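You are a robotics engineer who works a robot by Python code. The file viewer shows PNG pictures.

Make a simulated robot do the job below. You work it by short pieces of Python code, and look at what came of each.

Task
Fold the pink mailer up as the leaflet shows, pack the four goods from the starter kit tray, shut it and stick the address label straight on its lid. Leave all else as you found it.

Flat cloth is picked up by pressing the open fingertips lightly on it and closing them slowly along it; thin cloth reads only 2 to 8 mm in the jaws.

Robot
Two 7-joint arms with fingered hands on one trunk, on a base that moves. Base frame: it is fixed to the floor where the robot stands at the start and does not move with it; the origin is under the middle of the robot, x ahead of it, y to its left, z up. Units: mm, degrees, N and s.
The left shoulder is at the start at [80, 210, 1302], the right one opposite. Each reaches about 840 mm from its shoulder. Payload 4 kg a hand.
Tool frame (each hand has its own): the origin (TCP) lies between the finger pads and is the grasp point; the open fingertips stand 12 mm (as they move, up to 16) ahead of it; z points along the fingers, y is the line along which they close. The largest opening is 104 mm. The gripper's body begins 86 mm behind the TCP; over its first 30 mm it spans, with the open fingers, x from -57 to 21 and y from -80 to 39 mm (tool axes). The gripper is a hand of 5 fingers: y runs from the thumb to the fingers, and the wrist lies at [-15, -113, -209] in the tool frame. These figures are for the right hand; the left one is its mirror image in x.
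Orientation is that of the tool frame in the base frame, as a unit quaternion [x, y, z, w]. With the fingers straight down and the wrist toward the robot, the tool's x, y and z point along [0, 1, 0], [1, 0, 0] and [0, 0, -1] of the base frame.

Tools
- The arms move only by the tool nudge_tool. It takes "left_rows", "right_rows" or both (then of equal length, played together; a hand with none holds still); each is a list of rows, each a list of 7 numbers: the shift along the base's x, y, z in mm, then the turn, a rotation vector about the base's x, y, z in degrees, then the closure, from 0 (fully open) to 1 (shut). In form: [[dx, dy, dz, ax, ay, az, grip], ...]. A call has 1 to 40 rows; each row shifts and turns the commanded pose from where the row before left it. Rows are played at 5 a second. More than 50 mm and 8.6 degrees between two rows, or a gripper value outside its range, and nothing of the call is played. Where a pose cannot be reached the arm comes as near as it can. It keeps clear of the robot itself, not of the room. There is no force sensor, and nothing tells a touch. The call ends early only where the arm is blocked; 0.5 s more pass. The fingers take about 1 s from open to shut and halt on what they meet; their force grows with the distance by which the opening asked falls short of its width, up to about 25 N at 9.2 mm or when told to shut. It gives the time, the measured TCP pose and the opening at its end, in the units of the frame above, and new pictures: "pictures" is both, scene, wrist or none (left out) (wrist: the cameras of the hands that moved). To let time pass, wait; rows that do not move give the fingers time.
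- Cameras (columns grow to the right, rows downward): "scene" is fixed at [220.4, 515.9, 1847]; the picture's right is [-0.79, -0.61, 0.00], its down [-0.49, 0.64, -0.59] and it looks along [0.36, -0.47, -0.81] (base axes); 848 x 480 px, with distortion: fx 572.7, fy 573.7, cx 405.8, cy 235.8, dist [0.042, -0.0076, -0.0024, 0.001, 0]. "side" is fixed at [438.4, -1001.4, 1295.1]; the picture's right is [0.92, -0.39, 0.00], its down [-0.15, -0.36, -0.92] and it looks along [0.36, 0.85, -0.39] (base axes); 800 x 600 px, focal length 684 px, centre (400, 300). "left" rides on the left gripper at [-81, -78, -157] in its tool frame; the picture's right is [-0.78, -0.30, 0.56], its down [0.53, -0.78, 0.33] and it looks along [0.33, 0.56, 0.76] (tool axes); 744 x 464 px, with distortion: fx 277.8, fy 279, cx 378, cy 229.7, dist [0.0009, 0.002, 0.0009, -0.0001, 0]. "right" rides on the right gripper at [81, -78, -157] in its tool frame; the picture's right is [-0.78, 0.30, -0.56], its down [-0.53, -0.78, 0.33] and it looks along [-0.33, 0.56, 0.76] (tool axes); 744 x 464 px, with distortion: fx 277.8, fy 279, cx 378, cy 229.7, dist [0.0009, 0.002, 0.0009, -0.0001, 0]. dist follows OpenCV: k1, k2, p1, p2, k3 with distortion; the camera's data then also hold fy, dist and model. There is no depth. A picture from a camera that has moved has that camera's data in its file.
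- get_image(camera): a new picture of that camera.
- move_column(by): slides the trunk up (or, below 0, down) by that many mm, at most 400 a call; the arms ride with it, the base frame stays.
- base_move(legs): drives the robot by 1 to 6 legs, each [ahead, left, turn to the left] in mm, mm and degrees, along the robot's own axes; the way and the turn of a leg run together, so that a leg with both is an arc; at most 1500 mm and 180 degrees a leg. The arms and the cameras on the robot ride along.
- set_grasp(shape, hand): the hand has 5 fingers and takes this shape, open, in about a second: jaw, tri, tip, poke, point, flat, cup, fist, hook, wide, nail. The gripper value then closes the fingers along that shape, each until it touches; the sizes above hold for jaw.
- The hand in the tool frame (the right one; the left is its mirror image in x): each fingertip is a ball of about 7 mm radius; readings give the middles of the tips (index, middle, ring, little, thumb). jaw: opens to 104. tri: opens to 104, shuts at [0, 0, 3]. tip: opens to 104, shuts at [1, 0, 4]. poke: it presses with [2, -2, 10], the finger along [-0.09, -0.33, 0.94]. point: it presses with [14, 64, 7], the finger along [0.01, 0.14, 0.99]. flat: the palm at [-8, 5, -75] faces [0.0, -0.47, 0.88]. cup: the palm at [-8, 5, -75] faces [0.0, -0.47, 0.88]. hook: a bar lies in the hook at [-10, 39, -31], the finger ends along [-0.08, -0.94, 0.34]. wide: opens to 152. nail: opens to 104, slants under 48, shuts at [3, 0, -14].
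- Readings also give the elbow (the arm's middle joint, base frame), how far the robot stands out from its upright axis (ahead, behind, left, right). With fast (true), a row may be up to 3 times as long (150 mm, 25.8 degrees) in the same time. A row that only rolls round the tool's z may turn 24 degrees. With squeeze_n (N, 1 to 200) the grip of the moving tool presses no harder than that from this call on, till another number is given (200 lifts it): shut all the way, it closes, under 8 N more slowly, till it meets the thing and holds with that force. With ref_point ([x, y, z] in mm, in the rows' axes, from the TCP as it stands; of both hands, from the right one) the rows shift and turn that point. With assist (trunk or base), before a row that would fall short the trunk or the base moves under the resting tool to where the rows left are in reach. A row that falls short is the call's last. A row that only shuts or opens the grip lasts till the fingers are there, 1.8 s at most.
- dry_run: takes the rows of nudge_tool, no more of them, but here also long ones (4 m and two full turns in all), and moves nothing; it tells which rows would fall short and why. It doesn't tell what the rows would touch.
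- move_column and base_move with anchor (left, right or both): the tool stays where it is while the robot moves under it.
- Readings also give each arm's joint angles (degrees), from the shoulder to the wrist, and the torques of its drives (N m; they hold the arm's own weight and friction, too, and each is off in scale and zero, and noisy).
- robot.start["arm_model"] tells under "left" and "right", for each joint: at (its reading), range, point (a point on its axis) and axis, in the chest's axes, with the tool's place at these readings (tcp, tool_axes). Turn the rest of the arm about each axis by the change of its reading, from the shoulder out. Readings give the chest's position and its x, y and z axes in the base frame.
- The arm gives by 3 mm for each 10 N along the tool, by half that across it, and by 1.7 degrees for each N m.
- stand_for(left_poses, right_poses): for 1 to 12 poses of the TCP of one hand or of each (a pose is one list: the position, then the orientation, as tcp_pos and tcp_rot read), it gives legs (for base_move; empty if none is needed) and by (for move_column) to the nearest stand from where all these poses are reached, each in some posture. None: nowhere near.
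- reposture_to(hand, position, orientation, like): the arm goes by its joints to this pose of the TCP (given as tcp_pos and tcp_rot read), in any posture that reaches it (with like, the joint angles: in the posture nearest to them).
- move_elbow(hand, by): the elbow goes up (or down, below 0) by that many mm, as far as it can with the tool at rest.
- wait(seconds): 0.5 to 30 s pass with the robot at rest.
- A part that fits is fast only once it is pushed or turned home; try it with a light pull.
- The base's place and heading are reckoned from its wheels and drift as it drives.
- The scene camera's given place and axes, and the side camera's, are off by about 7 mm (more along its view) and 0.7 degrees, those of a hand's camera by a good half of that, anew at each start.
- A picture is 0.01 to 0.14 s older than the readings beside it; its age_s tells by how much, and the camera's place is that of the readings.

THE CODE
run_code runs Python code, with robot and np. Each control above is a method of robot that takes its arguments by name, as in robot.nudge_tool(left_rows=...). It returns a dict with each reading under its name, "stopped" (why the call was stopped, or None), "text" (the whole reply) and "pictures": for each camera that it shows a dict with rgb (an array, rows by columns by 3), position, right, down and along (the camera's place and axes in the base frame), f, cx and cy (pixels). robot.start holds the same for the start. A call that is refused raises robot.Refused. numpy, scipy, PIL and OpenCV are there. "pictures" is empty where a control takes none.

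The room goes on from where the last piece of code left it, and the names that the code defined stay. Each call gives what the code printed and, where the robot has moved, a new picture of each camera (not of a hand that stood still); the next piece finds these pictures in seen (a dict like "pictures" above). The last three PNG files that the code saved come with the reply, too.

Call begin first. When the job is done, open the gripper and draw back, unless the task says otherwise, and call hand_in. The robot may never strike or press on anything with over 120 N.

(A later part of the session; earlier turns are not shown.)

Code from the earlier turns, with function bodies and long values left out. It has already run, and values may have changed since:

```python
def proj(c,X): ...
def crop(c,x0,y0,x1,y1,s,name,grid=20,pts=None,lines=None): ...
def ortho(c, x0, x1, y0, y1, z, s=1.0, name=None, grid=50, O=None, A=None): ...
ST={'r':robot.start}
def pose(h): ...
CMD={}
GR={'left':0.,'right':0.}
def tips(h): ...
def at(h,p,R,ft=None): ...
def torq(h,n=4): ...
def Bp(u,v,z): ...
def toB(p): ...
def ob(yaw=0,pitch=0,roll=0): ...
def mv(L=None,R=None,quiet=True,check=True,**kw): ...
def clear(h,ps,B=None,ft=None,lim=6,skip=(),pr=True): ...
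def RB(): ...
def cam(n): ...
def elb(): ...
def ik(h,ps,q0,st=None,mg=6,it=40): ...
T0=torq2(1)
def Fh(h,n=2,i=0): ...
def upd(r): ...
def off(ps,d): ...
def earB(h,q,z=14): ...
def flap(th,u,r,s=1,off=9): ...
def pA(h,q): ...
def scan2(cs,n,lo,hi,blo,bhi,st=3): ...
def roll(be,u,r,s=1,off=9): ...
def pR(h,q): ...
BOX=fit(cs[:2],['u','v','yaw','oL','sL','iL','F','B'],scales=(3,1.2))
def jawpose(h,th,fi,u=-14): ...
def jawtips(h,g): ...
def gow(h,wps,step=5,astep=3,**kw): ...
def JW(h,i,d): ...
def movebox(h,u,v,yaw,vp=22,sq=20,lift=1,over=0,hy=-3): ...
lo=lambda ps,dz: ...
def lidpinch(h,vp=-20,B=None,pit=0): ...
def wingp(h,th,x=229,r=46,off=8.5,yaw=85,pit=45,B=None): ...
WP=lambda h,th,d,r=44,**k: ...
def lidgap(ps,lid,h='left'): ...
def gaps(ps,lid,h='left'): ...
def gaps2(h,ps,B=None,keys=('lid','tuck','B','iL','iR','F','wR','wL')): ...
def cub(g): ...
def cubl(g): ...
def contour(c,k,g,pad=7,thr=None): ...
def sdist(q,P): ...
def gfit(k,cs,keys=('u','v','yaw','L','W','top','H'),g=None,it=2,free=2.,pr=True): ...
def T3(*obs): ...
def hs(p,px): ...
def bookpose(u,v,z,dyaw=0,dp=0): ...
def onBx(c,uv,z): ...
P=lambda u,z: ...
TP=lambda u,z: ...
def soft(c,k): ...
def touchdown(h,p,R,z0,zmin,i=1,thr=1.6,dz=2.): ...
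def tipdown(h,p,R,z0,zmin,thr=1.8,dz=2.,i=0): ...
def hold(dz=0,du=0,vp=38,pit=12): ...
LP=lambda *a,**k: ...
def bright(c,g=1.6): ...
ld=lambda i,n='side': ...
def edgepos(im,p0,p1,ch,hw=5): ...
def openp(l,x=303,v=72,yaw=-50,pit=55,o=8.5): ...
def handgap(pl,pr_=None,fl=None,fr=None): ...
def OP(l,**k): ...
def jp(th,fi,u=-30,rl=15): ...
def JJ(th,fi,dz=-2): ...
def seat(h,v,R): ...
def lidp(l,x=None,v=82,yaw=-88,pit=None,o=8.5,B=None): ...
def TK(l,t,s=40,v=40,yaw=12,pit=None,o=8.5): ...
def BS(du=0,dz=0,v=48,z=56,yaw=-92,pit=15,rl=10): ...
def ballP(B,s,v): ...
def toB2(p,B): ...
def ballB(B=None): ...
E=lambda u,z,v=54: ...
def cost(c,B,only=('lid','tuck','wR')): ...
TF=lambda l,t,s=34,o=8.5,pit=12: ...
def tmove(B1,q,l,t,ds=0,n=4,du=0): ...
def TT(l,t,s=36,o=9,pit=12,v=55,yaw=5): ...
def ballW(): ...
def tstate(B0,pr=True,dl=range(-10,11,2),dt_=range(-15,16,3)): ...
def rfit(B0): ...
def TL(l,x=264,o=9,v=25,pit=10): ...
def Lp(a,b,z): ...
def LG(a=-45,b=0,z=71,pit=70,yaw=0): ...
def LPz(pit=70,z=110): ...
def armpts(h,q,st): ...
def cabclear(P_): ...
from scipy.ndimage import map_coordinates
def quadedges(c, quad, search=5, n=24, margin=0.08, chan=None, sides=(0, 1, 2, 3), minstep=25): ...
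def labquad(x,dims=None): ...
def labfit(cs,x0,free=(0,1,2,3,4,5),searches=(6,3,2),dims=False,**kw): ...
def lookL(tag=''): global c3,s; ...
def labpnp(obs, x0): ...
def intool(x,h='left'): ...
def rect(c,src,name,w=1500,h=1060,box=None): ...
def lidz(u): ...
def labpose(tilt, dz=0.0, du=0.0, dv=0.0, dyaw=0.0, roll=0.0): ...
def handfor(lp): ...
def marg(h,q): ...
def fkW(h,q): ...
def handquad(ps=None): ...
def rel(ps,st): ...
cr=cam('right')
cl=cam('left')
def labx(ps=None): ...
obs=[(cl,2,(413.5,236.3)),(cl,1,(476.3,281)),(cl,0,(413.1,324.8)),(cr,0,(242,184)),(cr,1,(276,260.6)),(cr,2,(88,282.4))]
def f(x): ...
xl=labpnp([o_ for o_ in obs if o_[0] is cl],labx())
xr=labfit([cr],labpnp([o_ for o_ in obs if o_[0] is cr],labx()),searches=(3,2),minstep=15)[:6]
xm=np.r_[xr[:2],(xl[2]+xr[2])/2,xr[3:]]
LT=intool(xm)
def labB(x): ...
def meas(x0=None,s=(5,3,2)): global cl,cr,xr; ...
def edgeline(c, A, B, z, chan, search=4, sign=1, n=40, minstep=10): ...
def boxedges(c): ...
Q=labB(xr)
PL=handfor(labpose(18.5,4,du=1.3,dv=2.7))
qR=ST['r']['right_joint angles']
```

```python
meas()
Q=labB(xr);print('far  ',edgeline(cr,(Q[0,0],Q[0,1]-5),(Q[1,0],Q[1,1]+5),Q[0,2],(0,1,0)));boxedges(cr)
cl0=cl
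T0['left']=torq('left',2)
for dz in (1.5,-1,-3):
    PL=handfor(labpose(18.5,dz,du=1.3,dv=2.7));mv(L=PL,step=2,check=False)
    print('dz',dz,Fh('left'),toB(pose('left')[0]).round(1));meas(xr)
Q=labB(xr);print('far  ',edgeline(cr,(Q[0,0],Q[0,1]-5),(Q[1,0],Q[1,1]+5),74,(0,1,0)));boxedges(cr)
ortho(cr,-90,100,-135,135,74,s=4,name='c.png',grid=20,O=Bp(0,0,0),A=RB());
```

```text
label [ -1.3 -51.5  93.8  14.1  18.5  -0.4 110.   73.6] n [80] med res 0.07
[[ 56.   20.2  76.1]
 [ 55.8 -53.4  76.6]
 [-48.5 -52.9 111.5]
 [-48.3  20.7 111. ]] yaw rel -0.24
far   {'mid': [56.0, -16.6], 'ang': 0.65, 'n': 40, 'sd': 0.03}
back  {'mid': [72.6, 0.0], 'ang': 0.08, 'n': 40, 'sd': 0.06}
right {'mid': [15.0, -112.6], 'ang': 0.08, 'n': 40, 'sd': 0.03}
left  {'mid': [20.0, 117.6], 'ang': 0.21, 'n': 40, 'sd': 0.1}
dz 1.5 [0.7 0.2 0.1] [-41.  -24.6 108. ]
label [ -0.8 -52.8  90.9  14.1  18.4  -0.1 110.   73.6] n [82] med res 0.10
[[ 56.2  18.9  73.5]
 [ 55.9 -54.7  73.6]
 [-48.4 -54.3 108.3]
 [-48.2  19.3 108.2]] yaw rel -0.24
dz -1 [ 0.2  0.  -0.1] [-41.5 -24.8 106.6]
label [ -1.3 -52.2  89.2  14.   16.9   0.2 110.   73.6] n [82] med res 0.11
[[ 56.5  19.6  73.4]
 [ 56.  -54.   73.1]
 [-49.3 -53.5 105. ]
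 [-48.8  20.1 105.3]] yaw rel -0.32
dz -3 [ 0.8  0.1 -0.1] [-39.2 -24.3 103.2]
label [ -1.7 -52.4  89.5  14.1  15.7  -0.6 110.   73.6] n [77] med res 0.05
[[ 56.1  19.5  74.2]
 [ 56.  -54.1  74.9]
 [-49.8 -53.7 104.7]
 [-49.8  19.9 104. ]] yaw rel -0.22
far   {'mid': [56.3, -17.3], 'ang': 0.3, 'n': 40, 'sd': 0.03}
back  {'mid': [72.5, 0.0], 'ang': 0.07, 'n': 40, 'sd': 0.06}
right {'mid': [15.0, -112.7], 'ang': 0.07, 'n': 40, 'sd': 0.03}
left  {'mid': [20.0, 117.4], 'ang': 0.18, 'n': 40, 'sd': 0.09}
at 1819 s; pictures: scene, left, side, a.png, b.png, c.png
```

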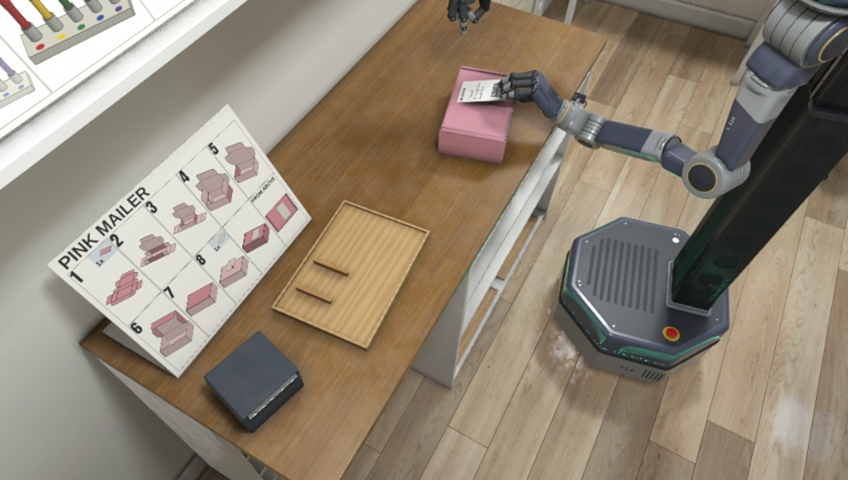

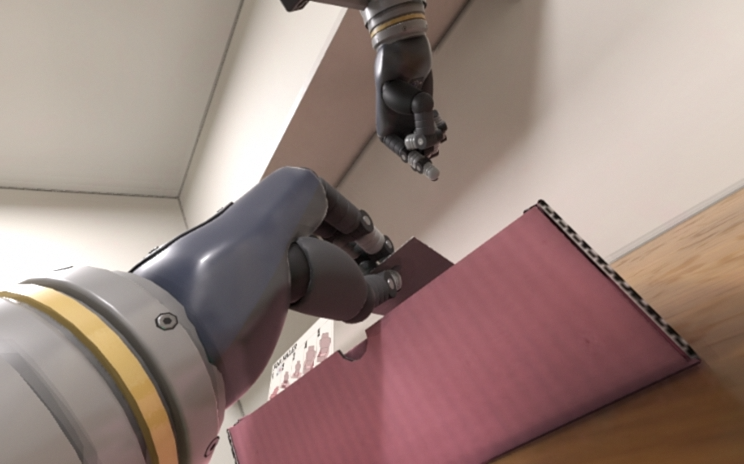

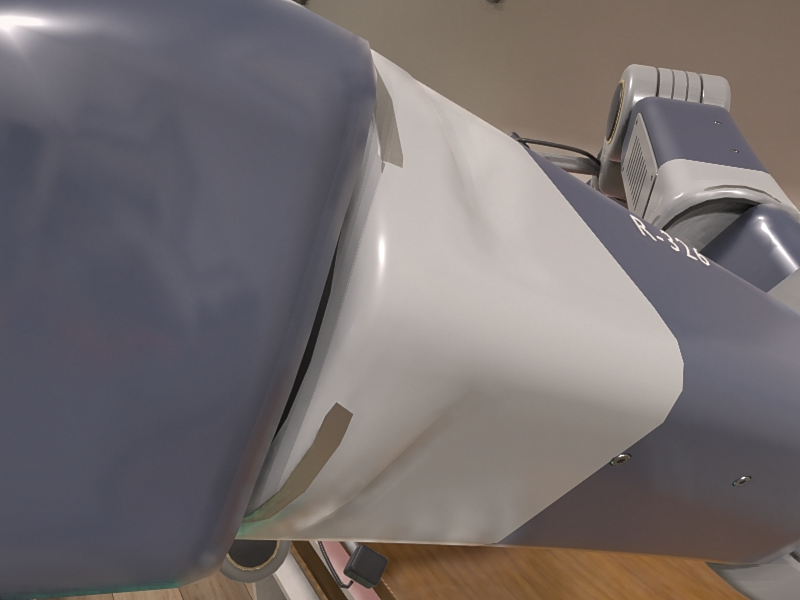

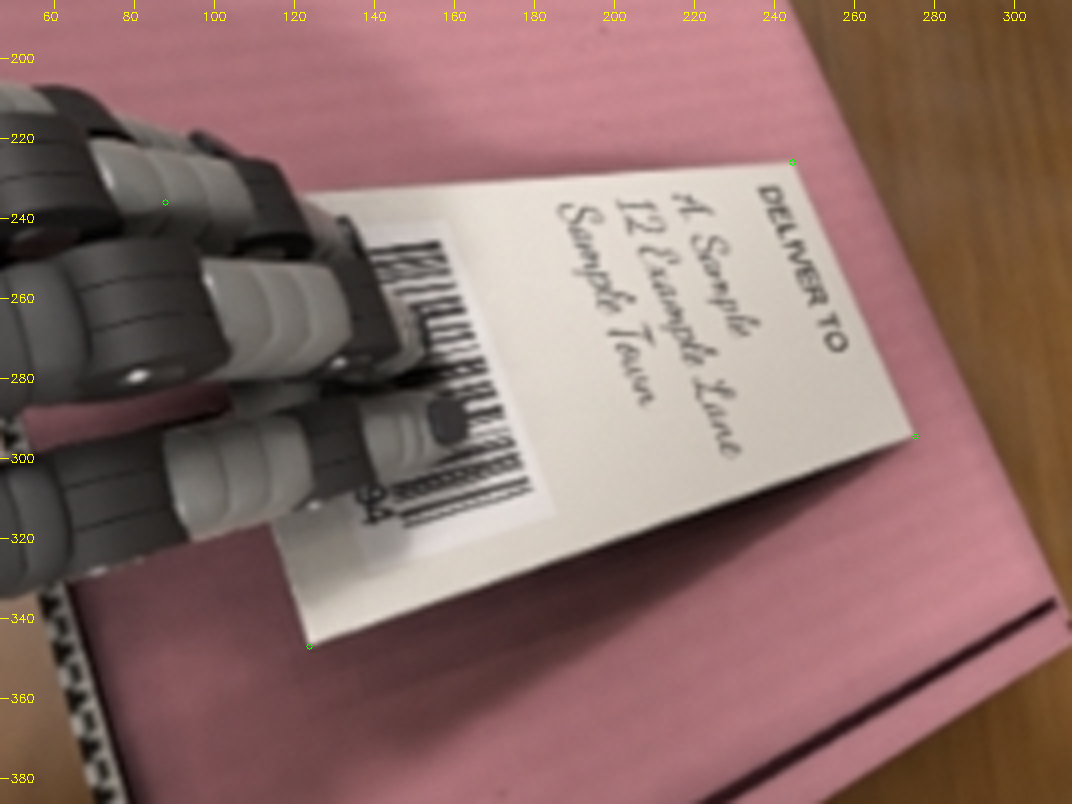

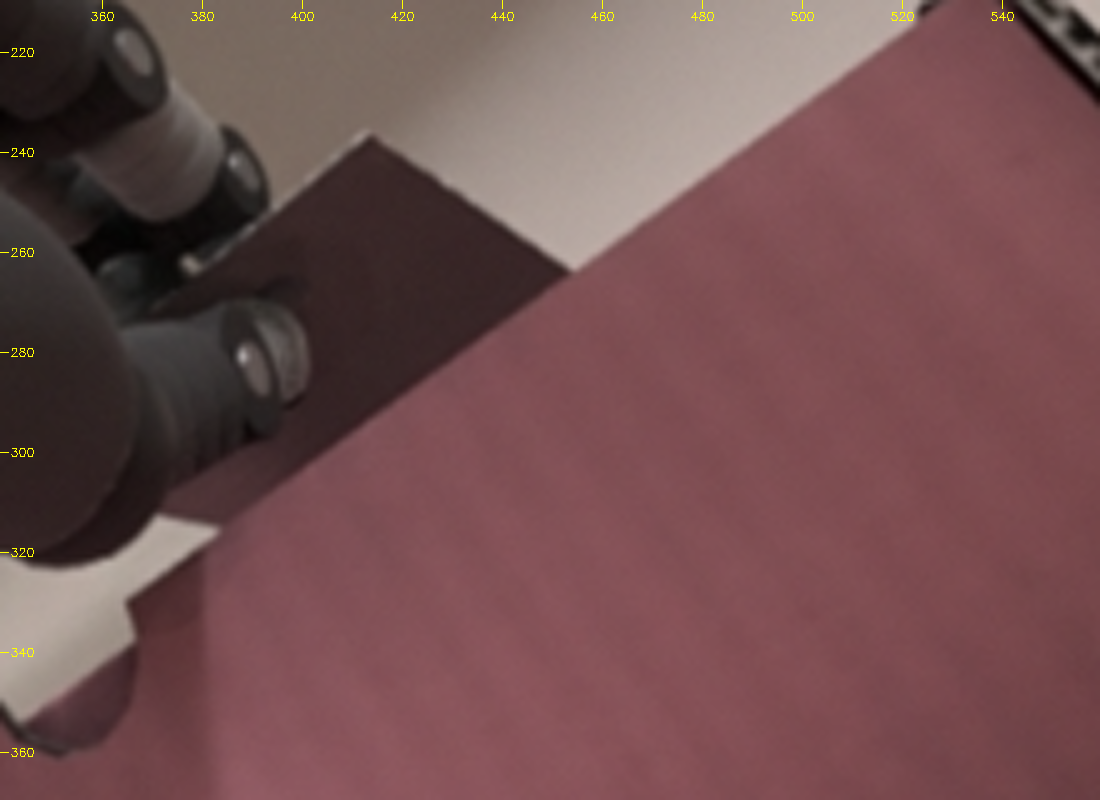

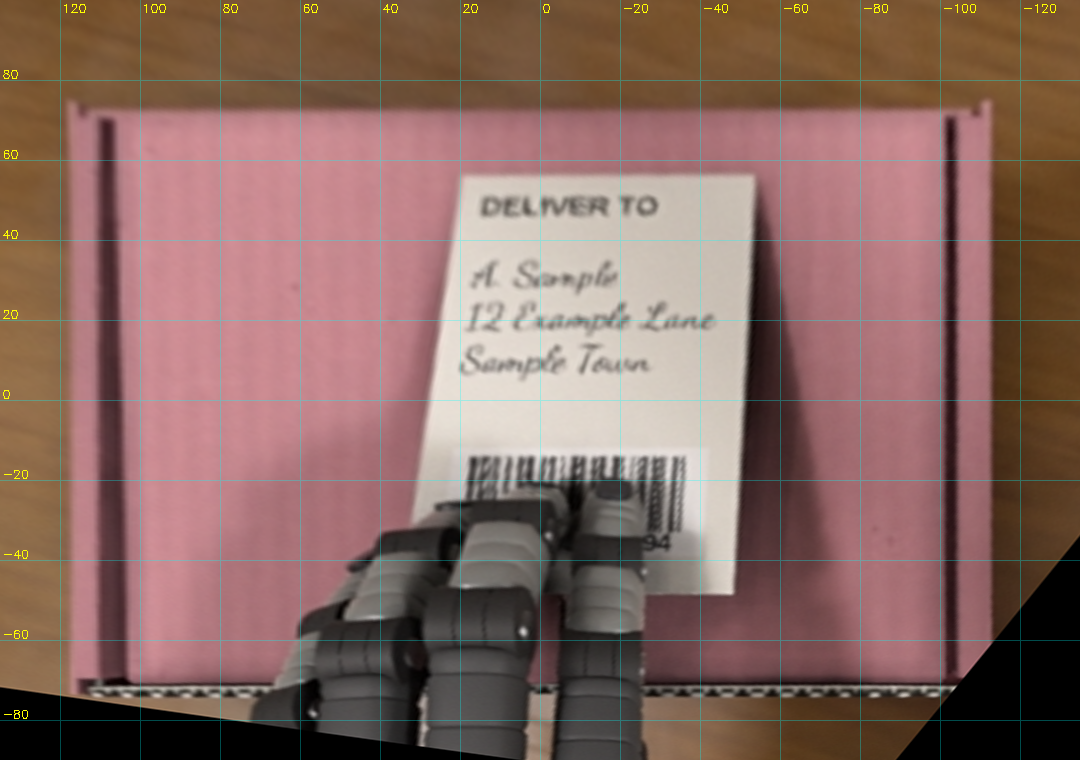

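```python
RP=ob(55,10)
mv(R=[at('right',Bp(60,-40,150),RP),at('right',Bp(47,-17,104),RP)],step=12,astep=4)
cr=cam('right');cl=cam('left');sc=cam('scene')
print(toB(tips('right')[0]))
crop(cr,150,150,450,400,4,'a.png',pts=[Bp(47,-17,77),tips('right')[0]])
crop(cl,340,160,560,340,5,'b.png',pts=[tips('right')[0]])
crop(sc,420,30,560,170,6,'c.png');
```

```text
[ 49.8 -15.2 103.1]
at 1823 s; pictures: scene, right, side, a.png, b.png, c.png
```

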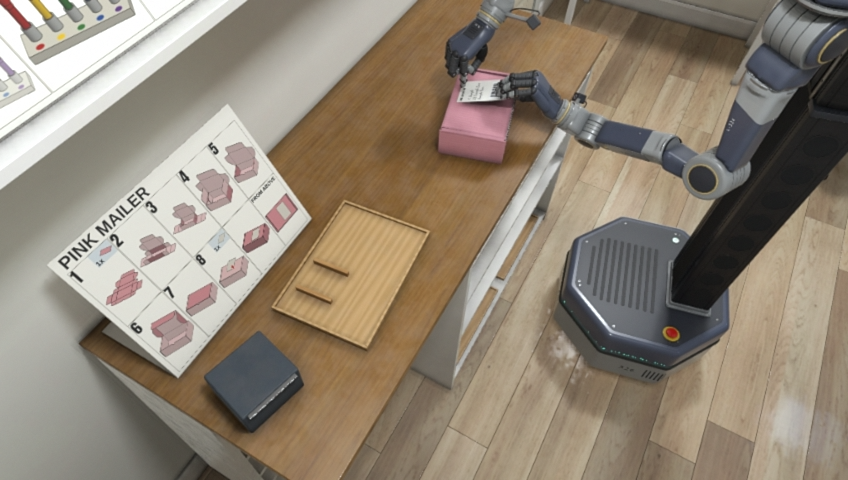

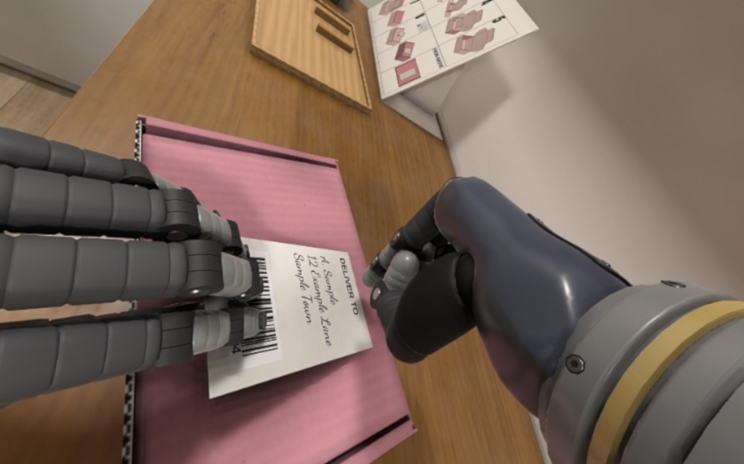

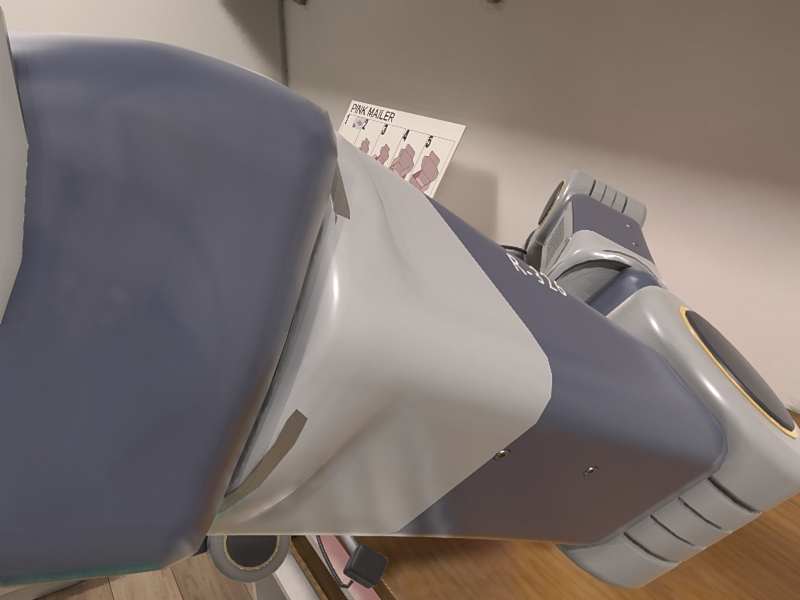

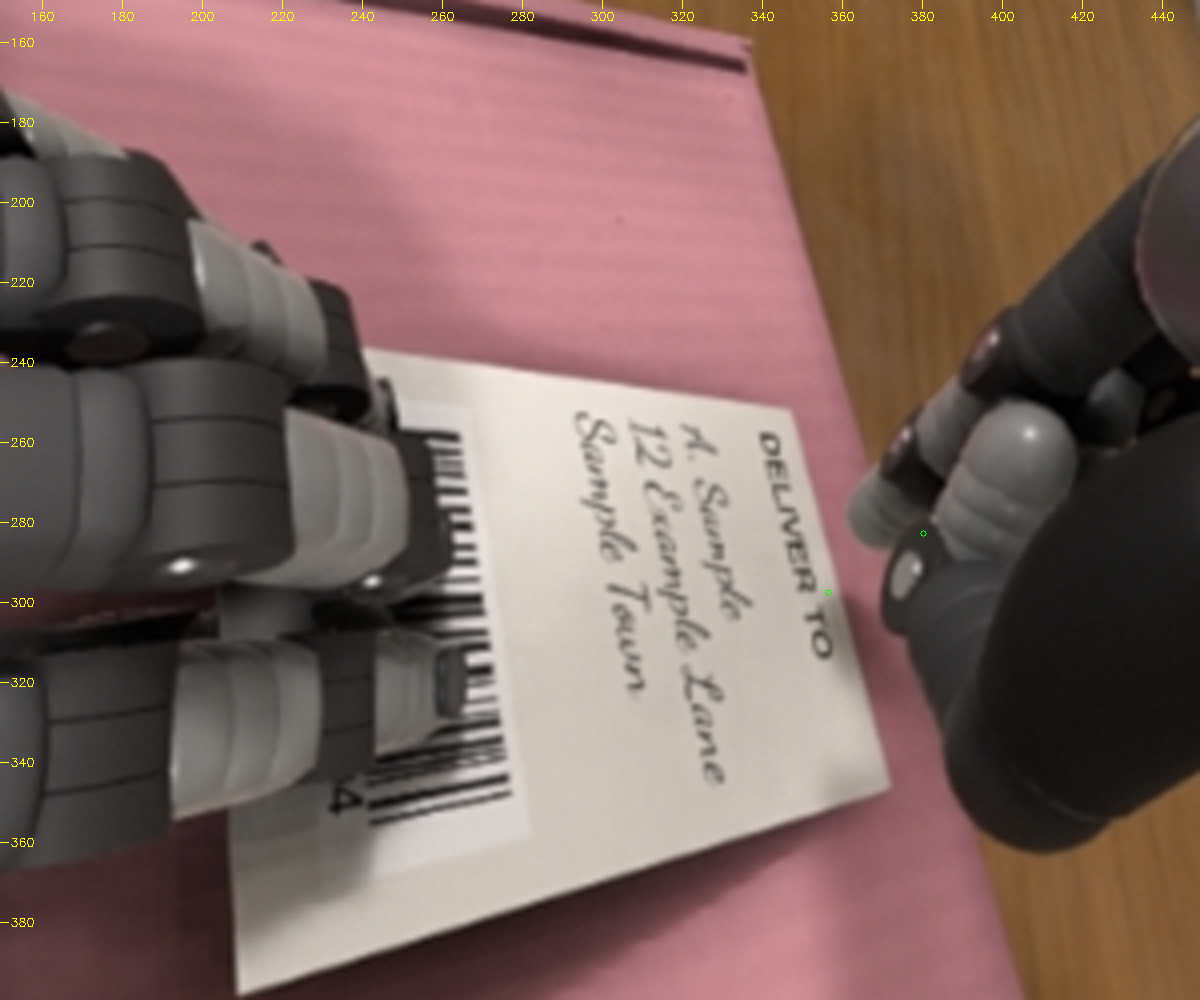

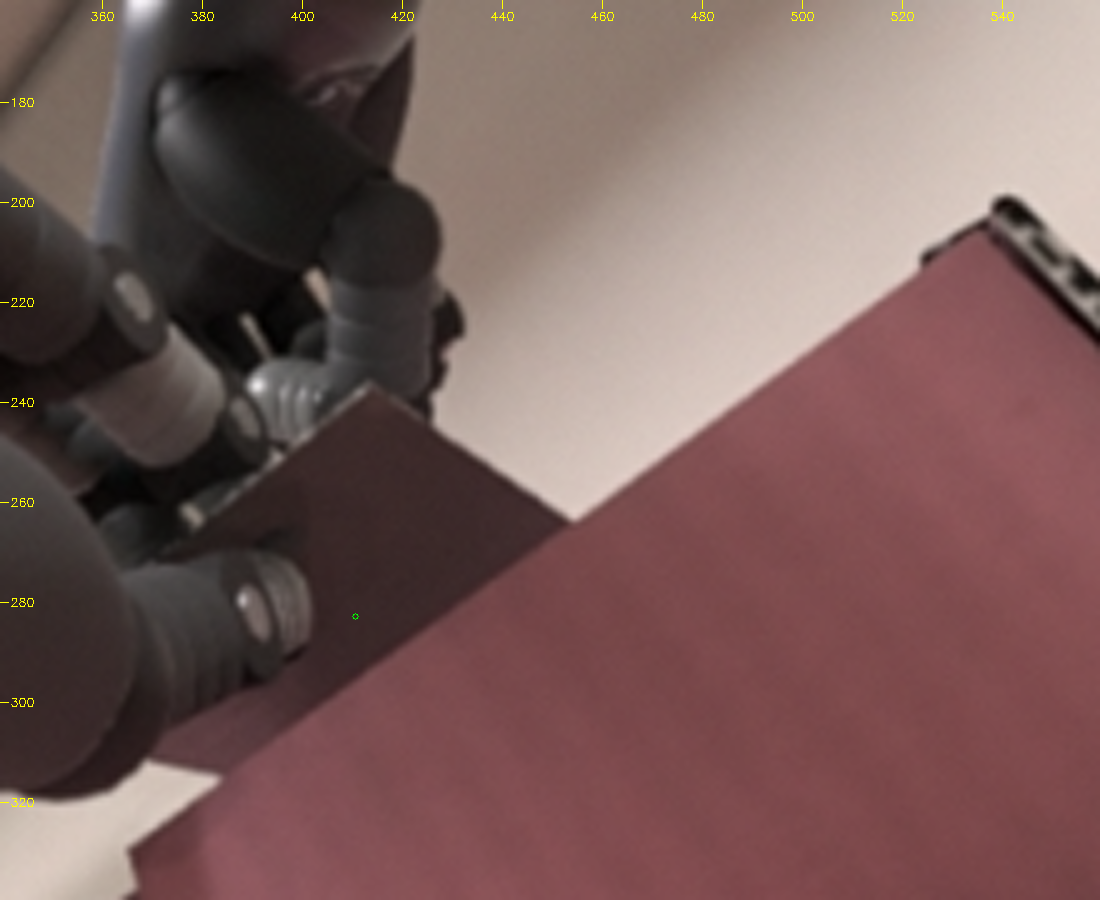

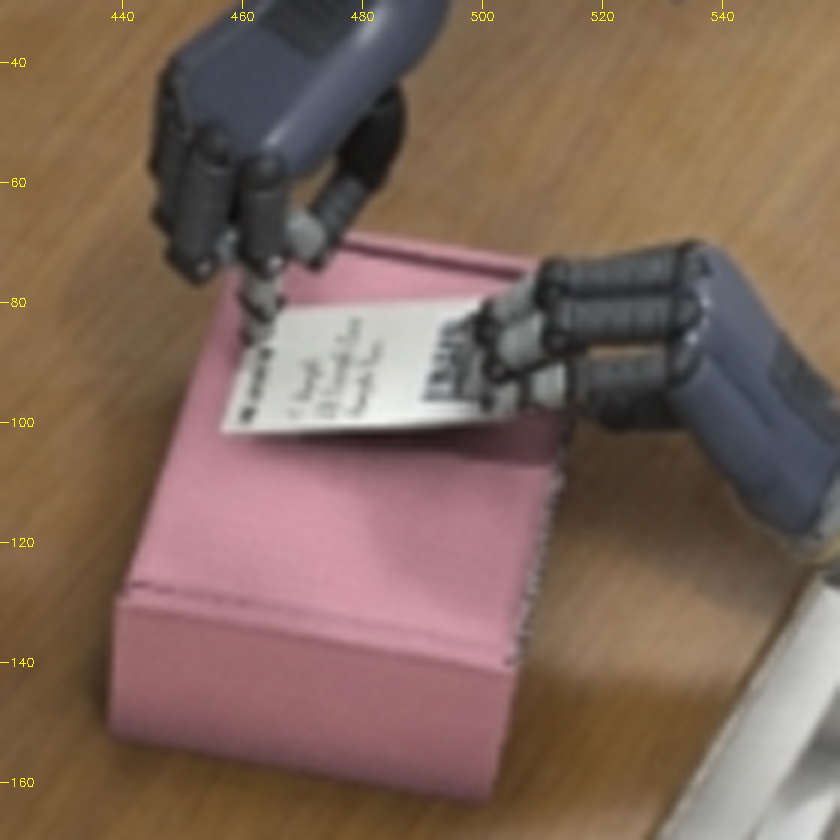

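```python
PIN=(43,-17)
mv(R=at('right',Bp(*PIN,96),RP),step=4)
T0['right']=torq('right',2);z=96
while z>78:
    z-=1.5;mv(R=at('right',Bp(*PIN,z),RP),step=3,check=False);F=Fh('right',2,0)
    print(z,F,toB(tips('right')[0]).round(1))
    if F[2]<-1.5: break
zpin=z
def look2():
    global cr,cl,sc
    cr=cam('right');cl=cam('left');sc=cam('scene')
    crop(cr,150,150,450,400,4,'a.png')
    crop(cl,320,180,540,360,5,'b.png')
    crop(sc,420,30,560,170,6,'c.png')
look2()
```

```text
94.5 [ 0.   0.2 -0.2] [ 45.5 -15.4  93.7]
93.0 [ 0.   0.1 -0.1] [ 45.1 -15.   91.7]
91.5 [ 0.   0.2 -0.1] [ 45.  -14.4  90.9]
90.0 [ 0.   0.1 -0.3] [ 45.5 -15.3  90.2]
88.5 [ 0.   0.1 -0.1] [ 45.5 -16.1  88.1]
87.0 [-0.   0.1 -0.2] [ 46.2 -14.1  86.2]
85.5 [-0.   0.2 -2.7] [ 46.1 -14.1  85.6]
at 1836 s; pictures: scene, right, side, a.png, b.png, c.png
```

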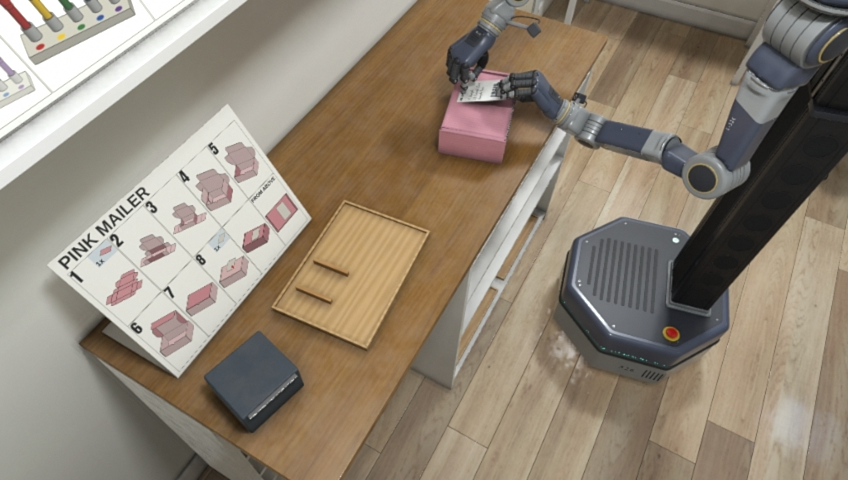

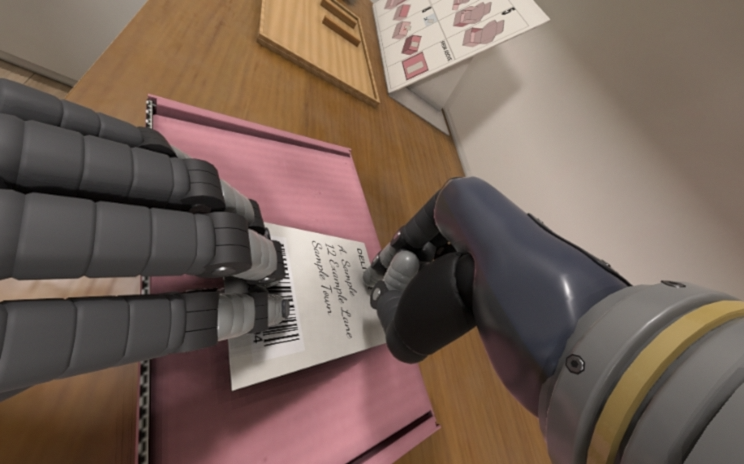

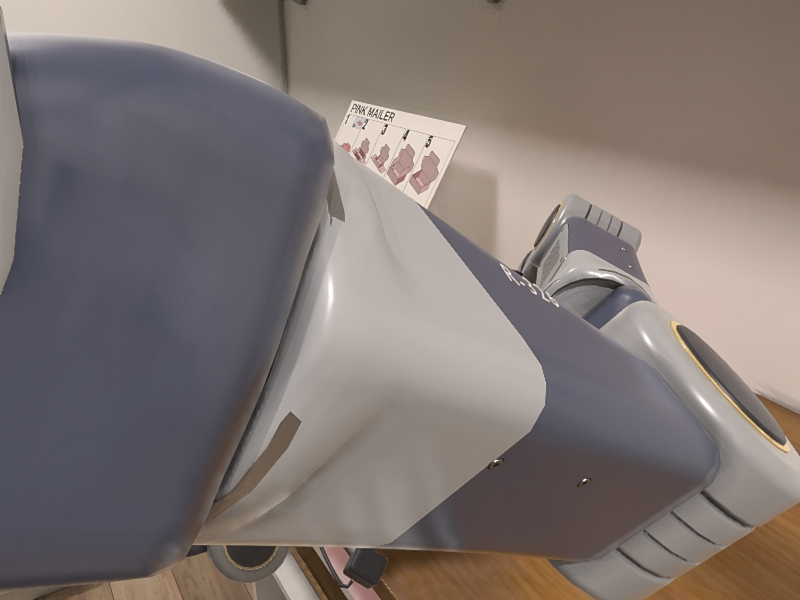

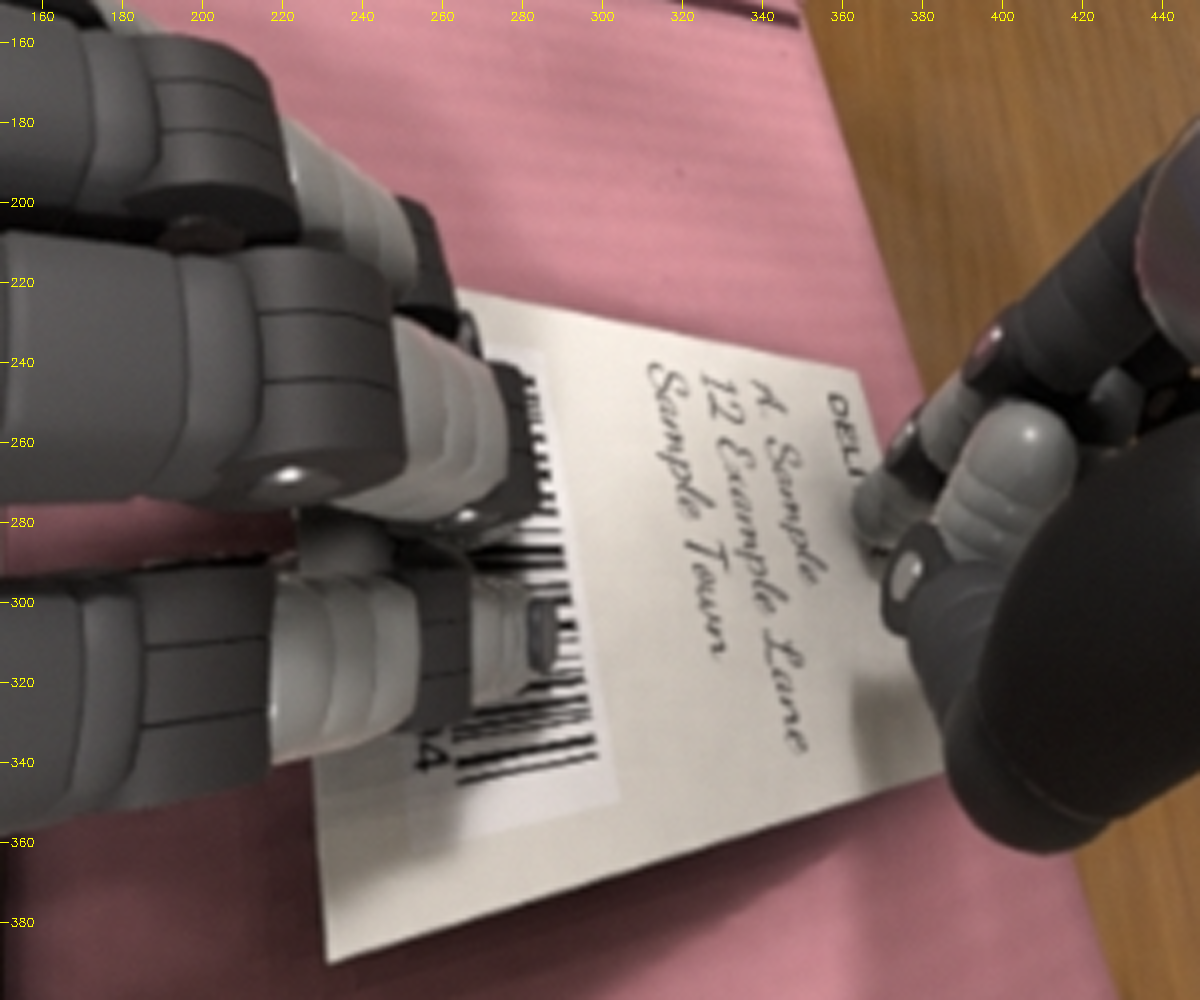

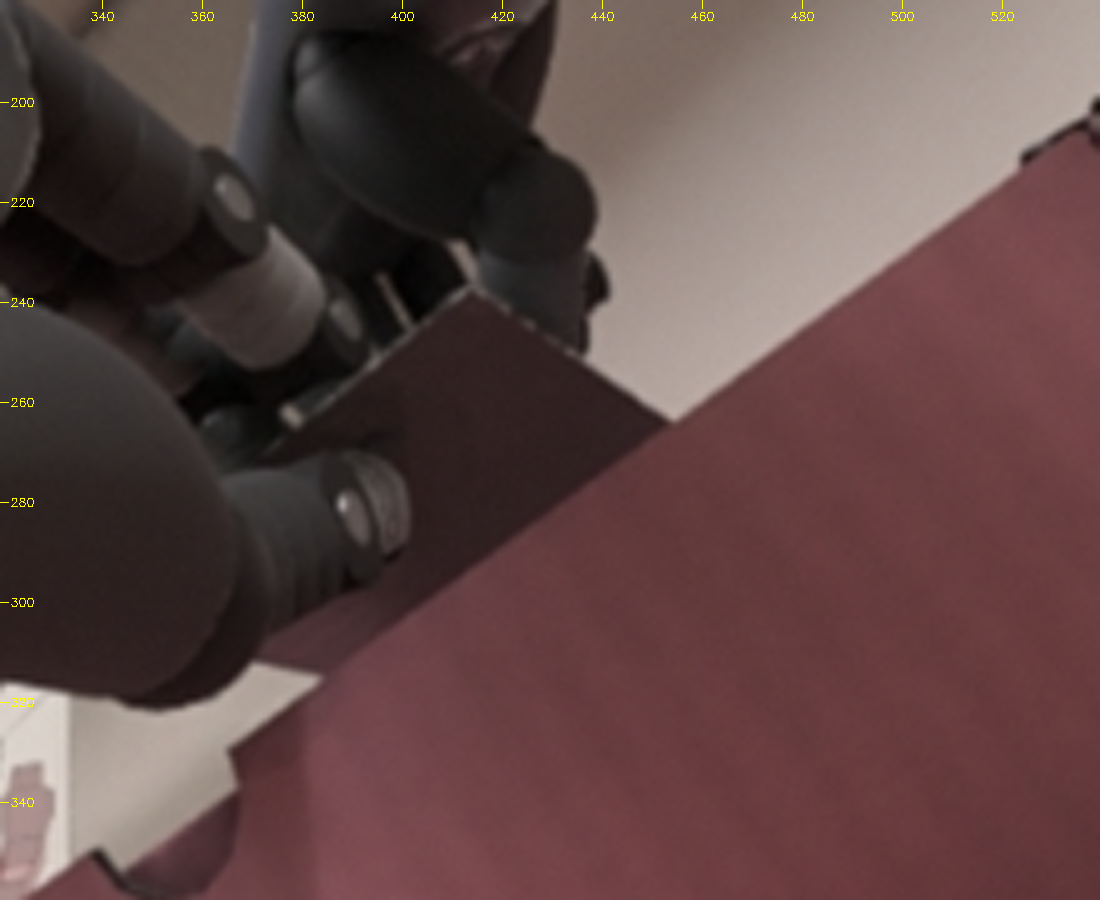

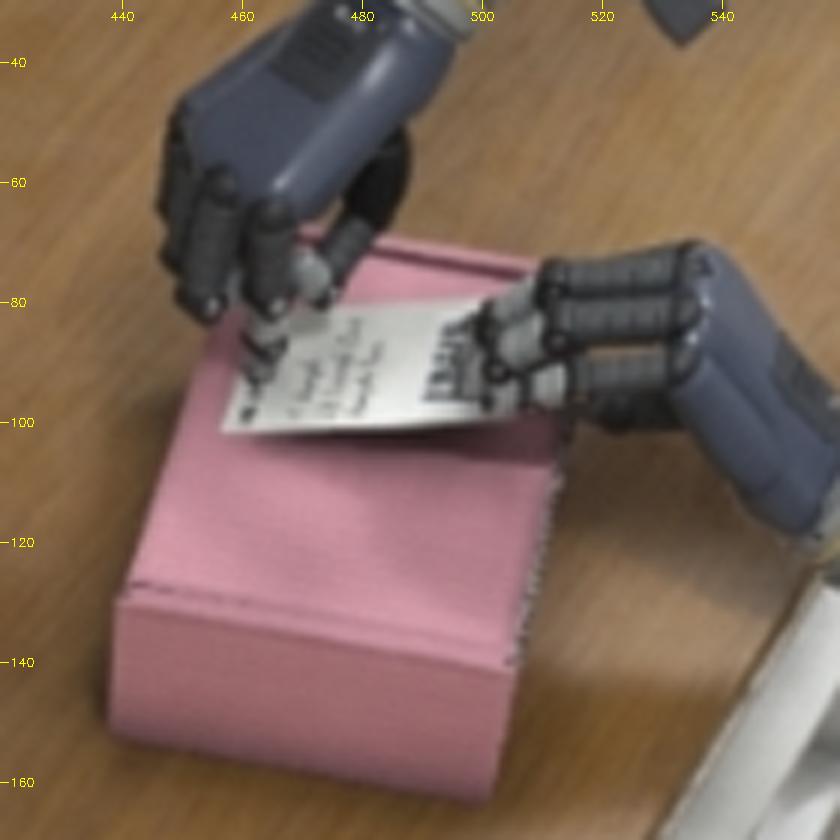

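```python
zpin-=0.7;mv(R=at('right',Bp(*PIN,zpin),RP),step=3,check=False);print(Fh('right',2,0))
up=np.array([0,0,1.]);bk=-RB()[:,0]
p=CMD['left']
r=upd(robot.nudge_tool(left_rows=[[0,0,1,0,0,0,.96],[0,0,1.5,0,0,0,.92],[0,0,1,0,0,0,.92],[0,0,0,0,0,0,.92],[0,0,0,0,0,0,.92]]));GR['left']=.92;CMD['left']=(p[0]+up*3.5,p[1])
print(r['left_width'],r['left_fingertips'],Fh('right',2,0),Fh('left'))
p=CMD['left'];mv(L=(p[0]+bk*6,p[1]),step=1.5,check=False)
print(Fh('right',2,0),Fh('left'))
look2()
```

```text
[-0.6 -0.7 -3.3]
6.4 [[-6.9, 10.0, 4.2], [10.4, 9.1, 4.0], [28.2, 7.0, -0.1], [43.1, 6.9, -11.8], [0.2, -12.8, 4.0]] [-1.1 -0.7 -2.6] [1.  0.1 0.4]
[-0.6  0.2 -2.1] [-1.1 -0.1 -0.1]
at 1844 s; pictures: scene, left, side, a.png, b.png, c.png
```

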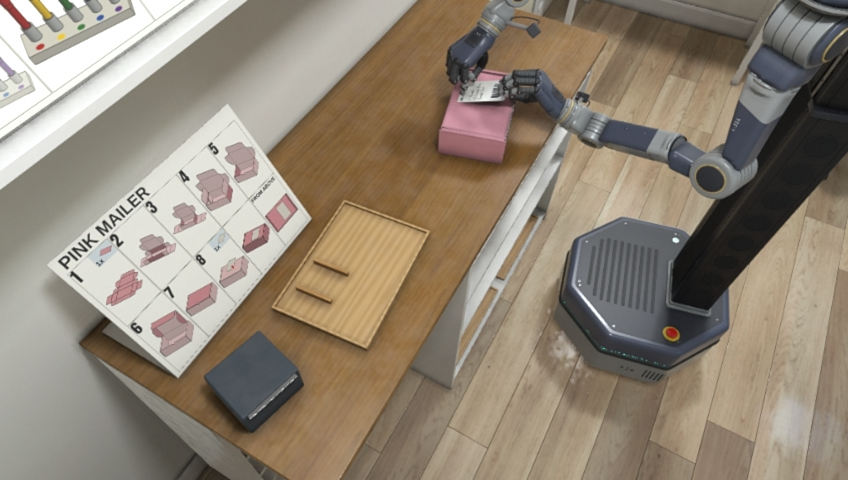

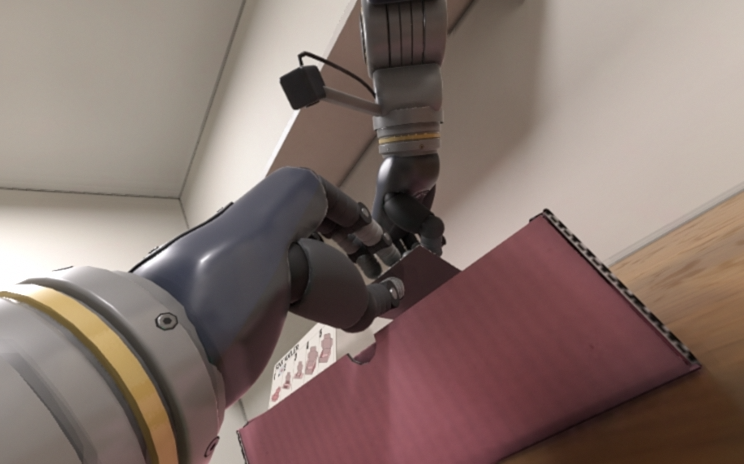

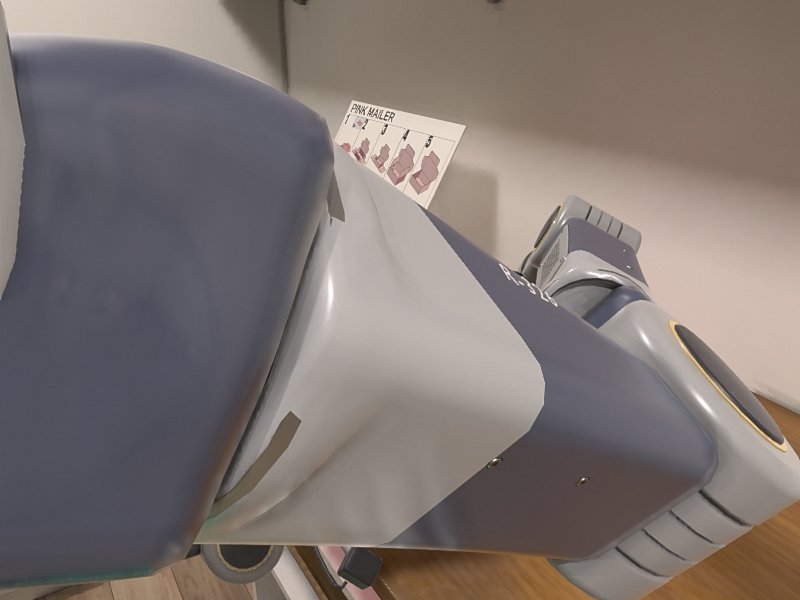

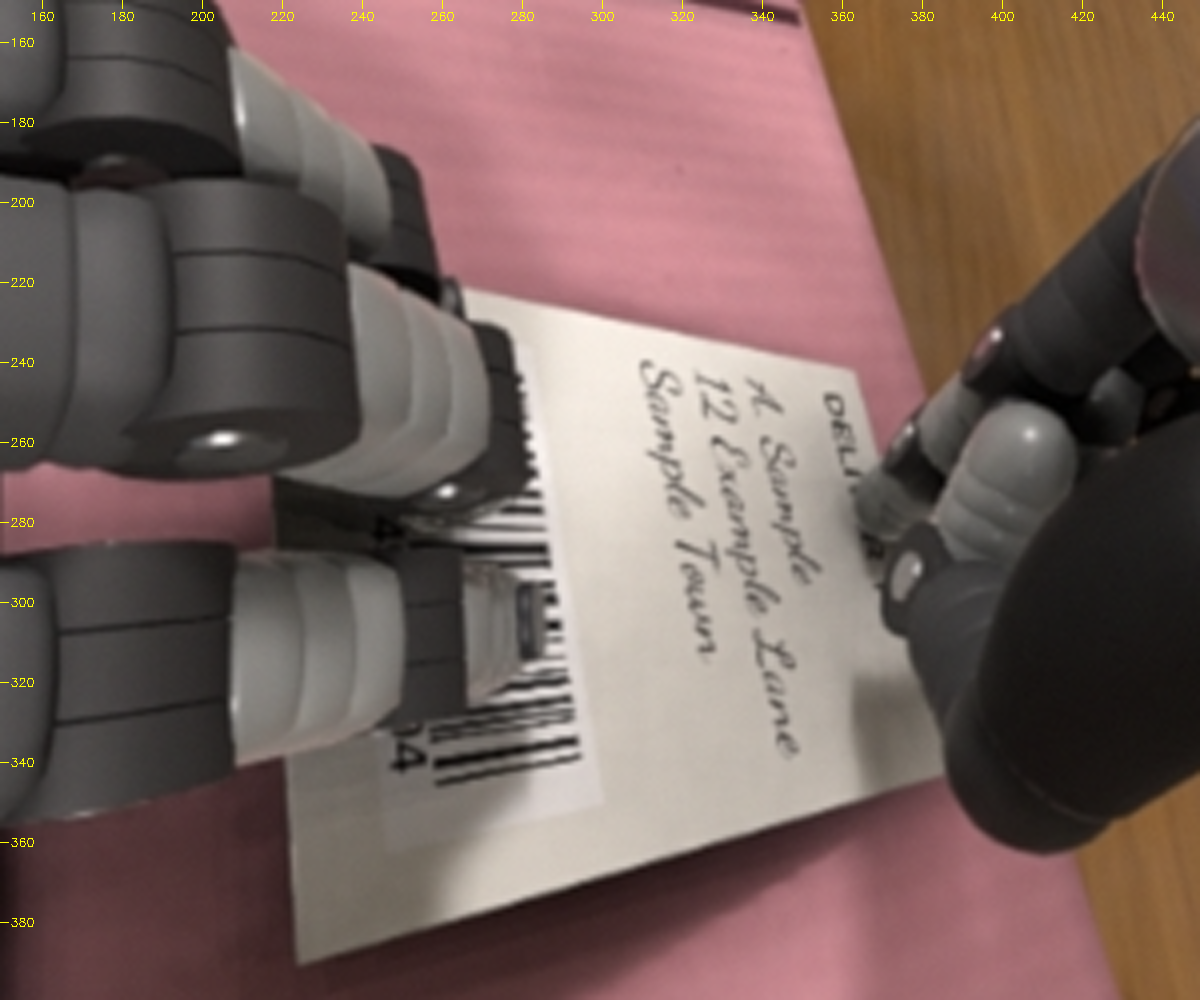

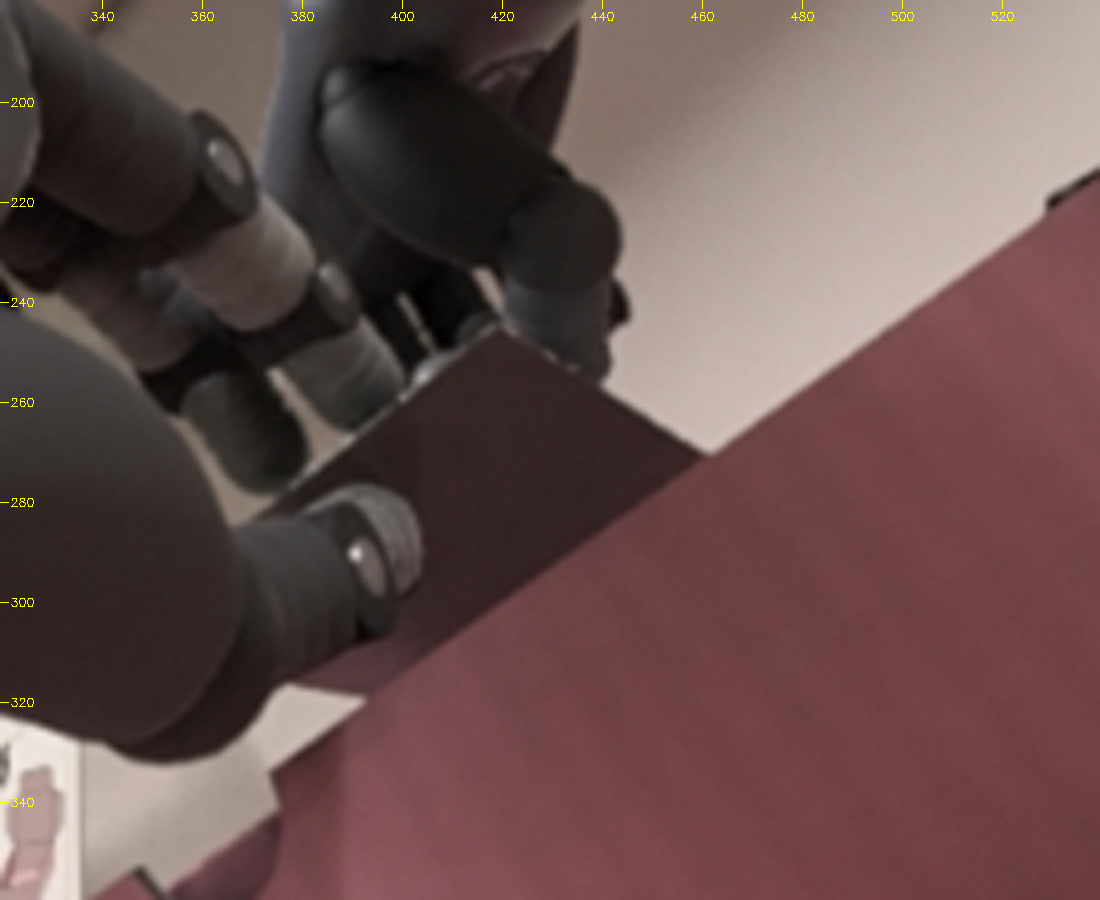

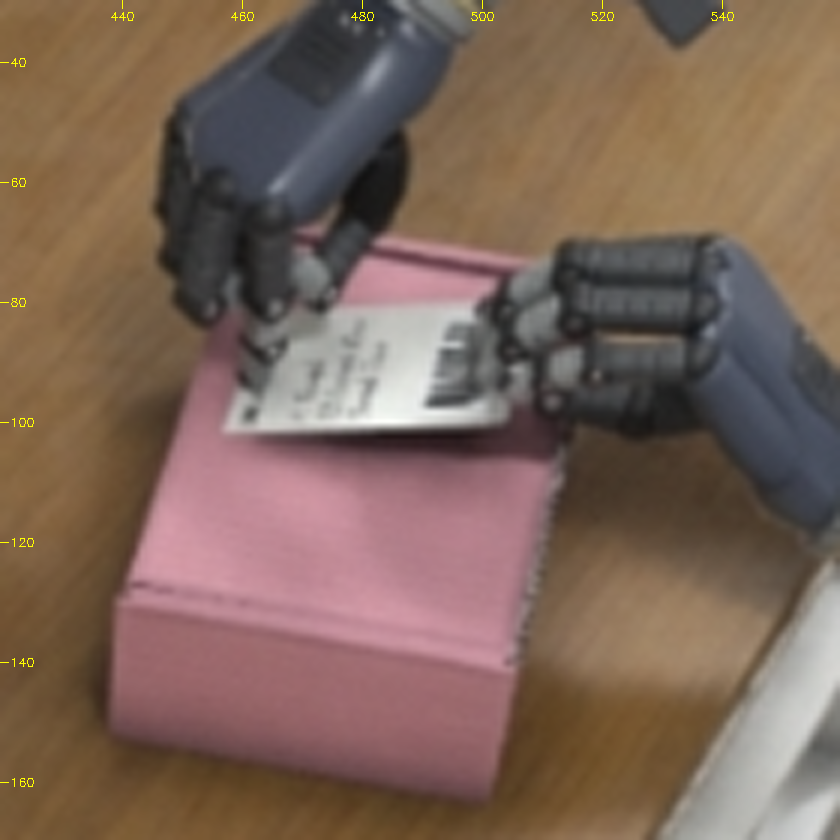

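```python
zpin-=0.8;mv(R=at('right',Bp(*PIN,zpin),RP),step=3,check=False);print(Fh('right',2,0))
p=CMD['left'];mv(L=(p[0]+bk*9,p[1]),step=1.5,check=False)
print(Fh('right',2,0),Fh('left'))
look2()
```

```text
[-0.4  0.1 -2.3]
[-0.2 -0.3 -1.5] [-4.9 -0.5 -0.6]
at 1850 s; pictures: scene, left, side, a.png, b.png, c.png
```

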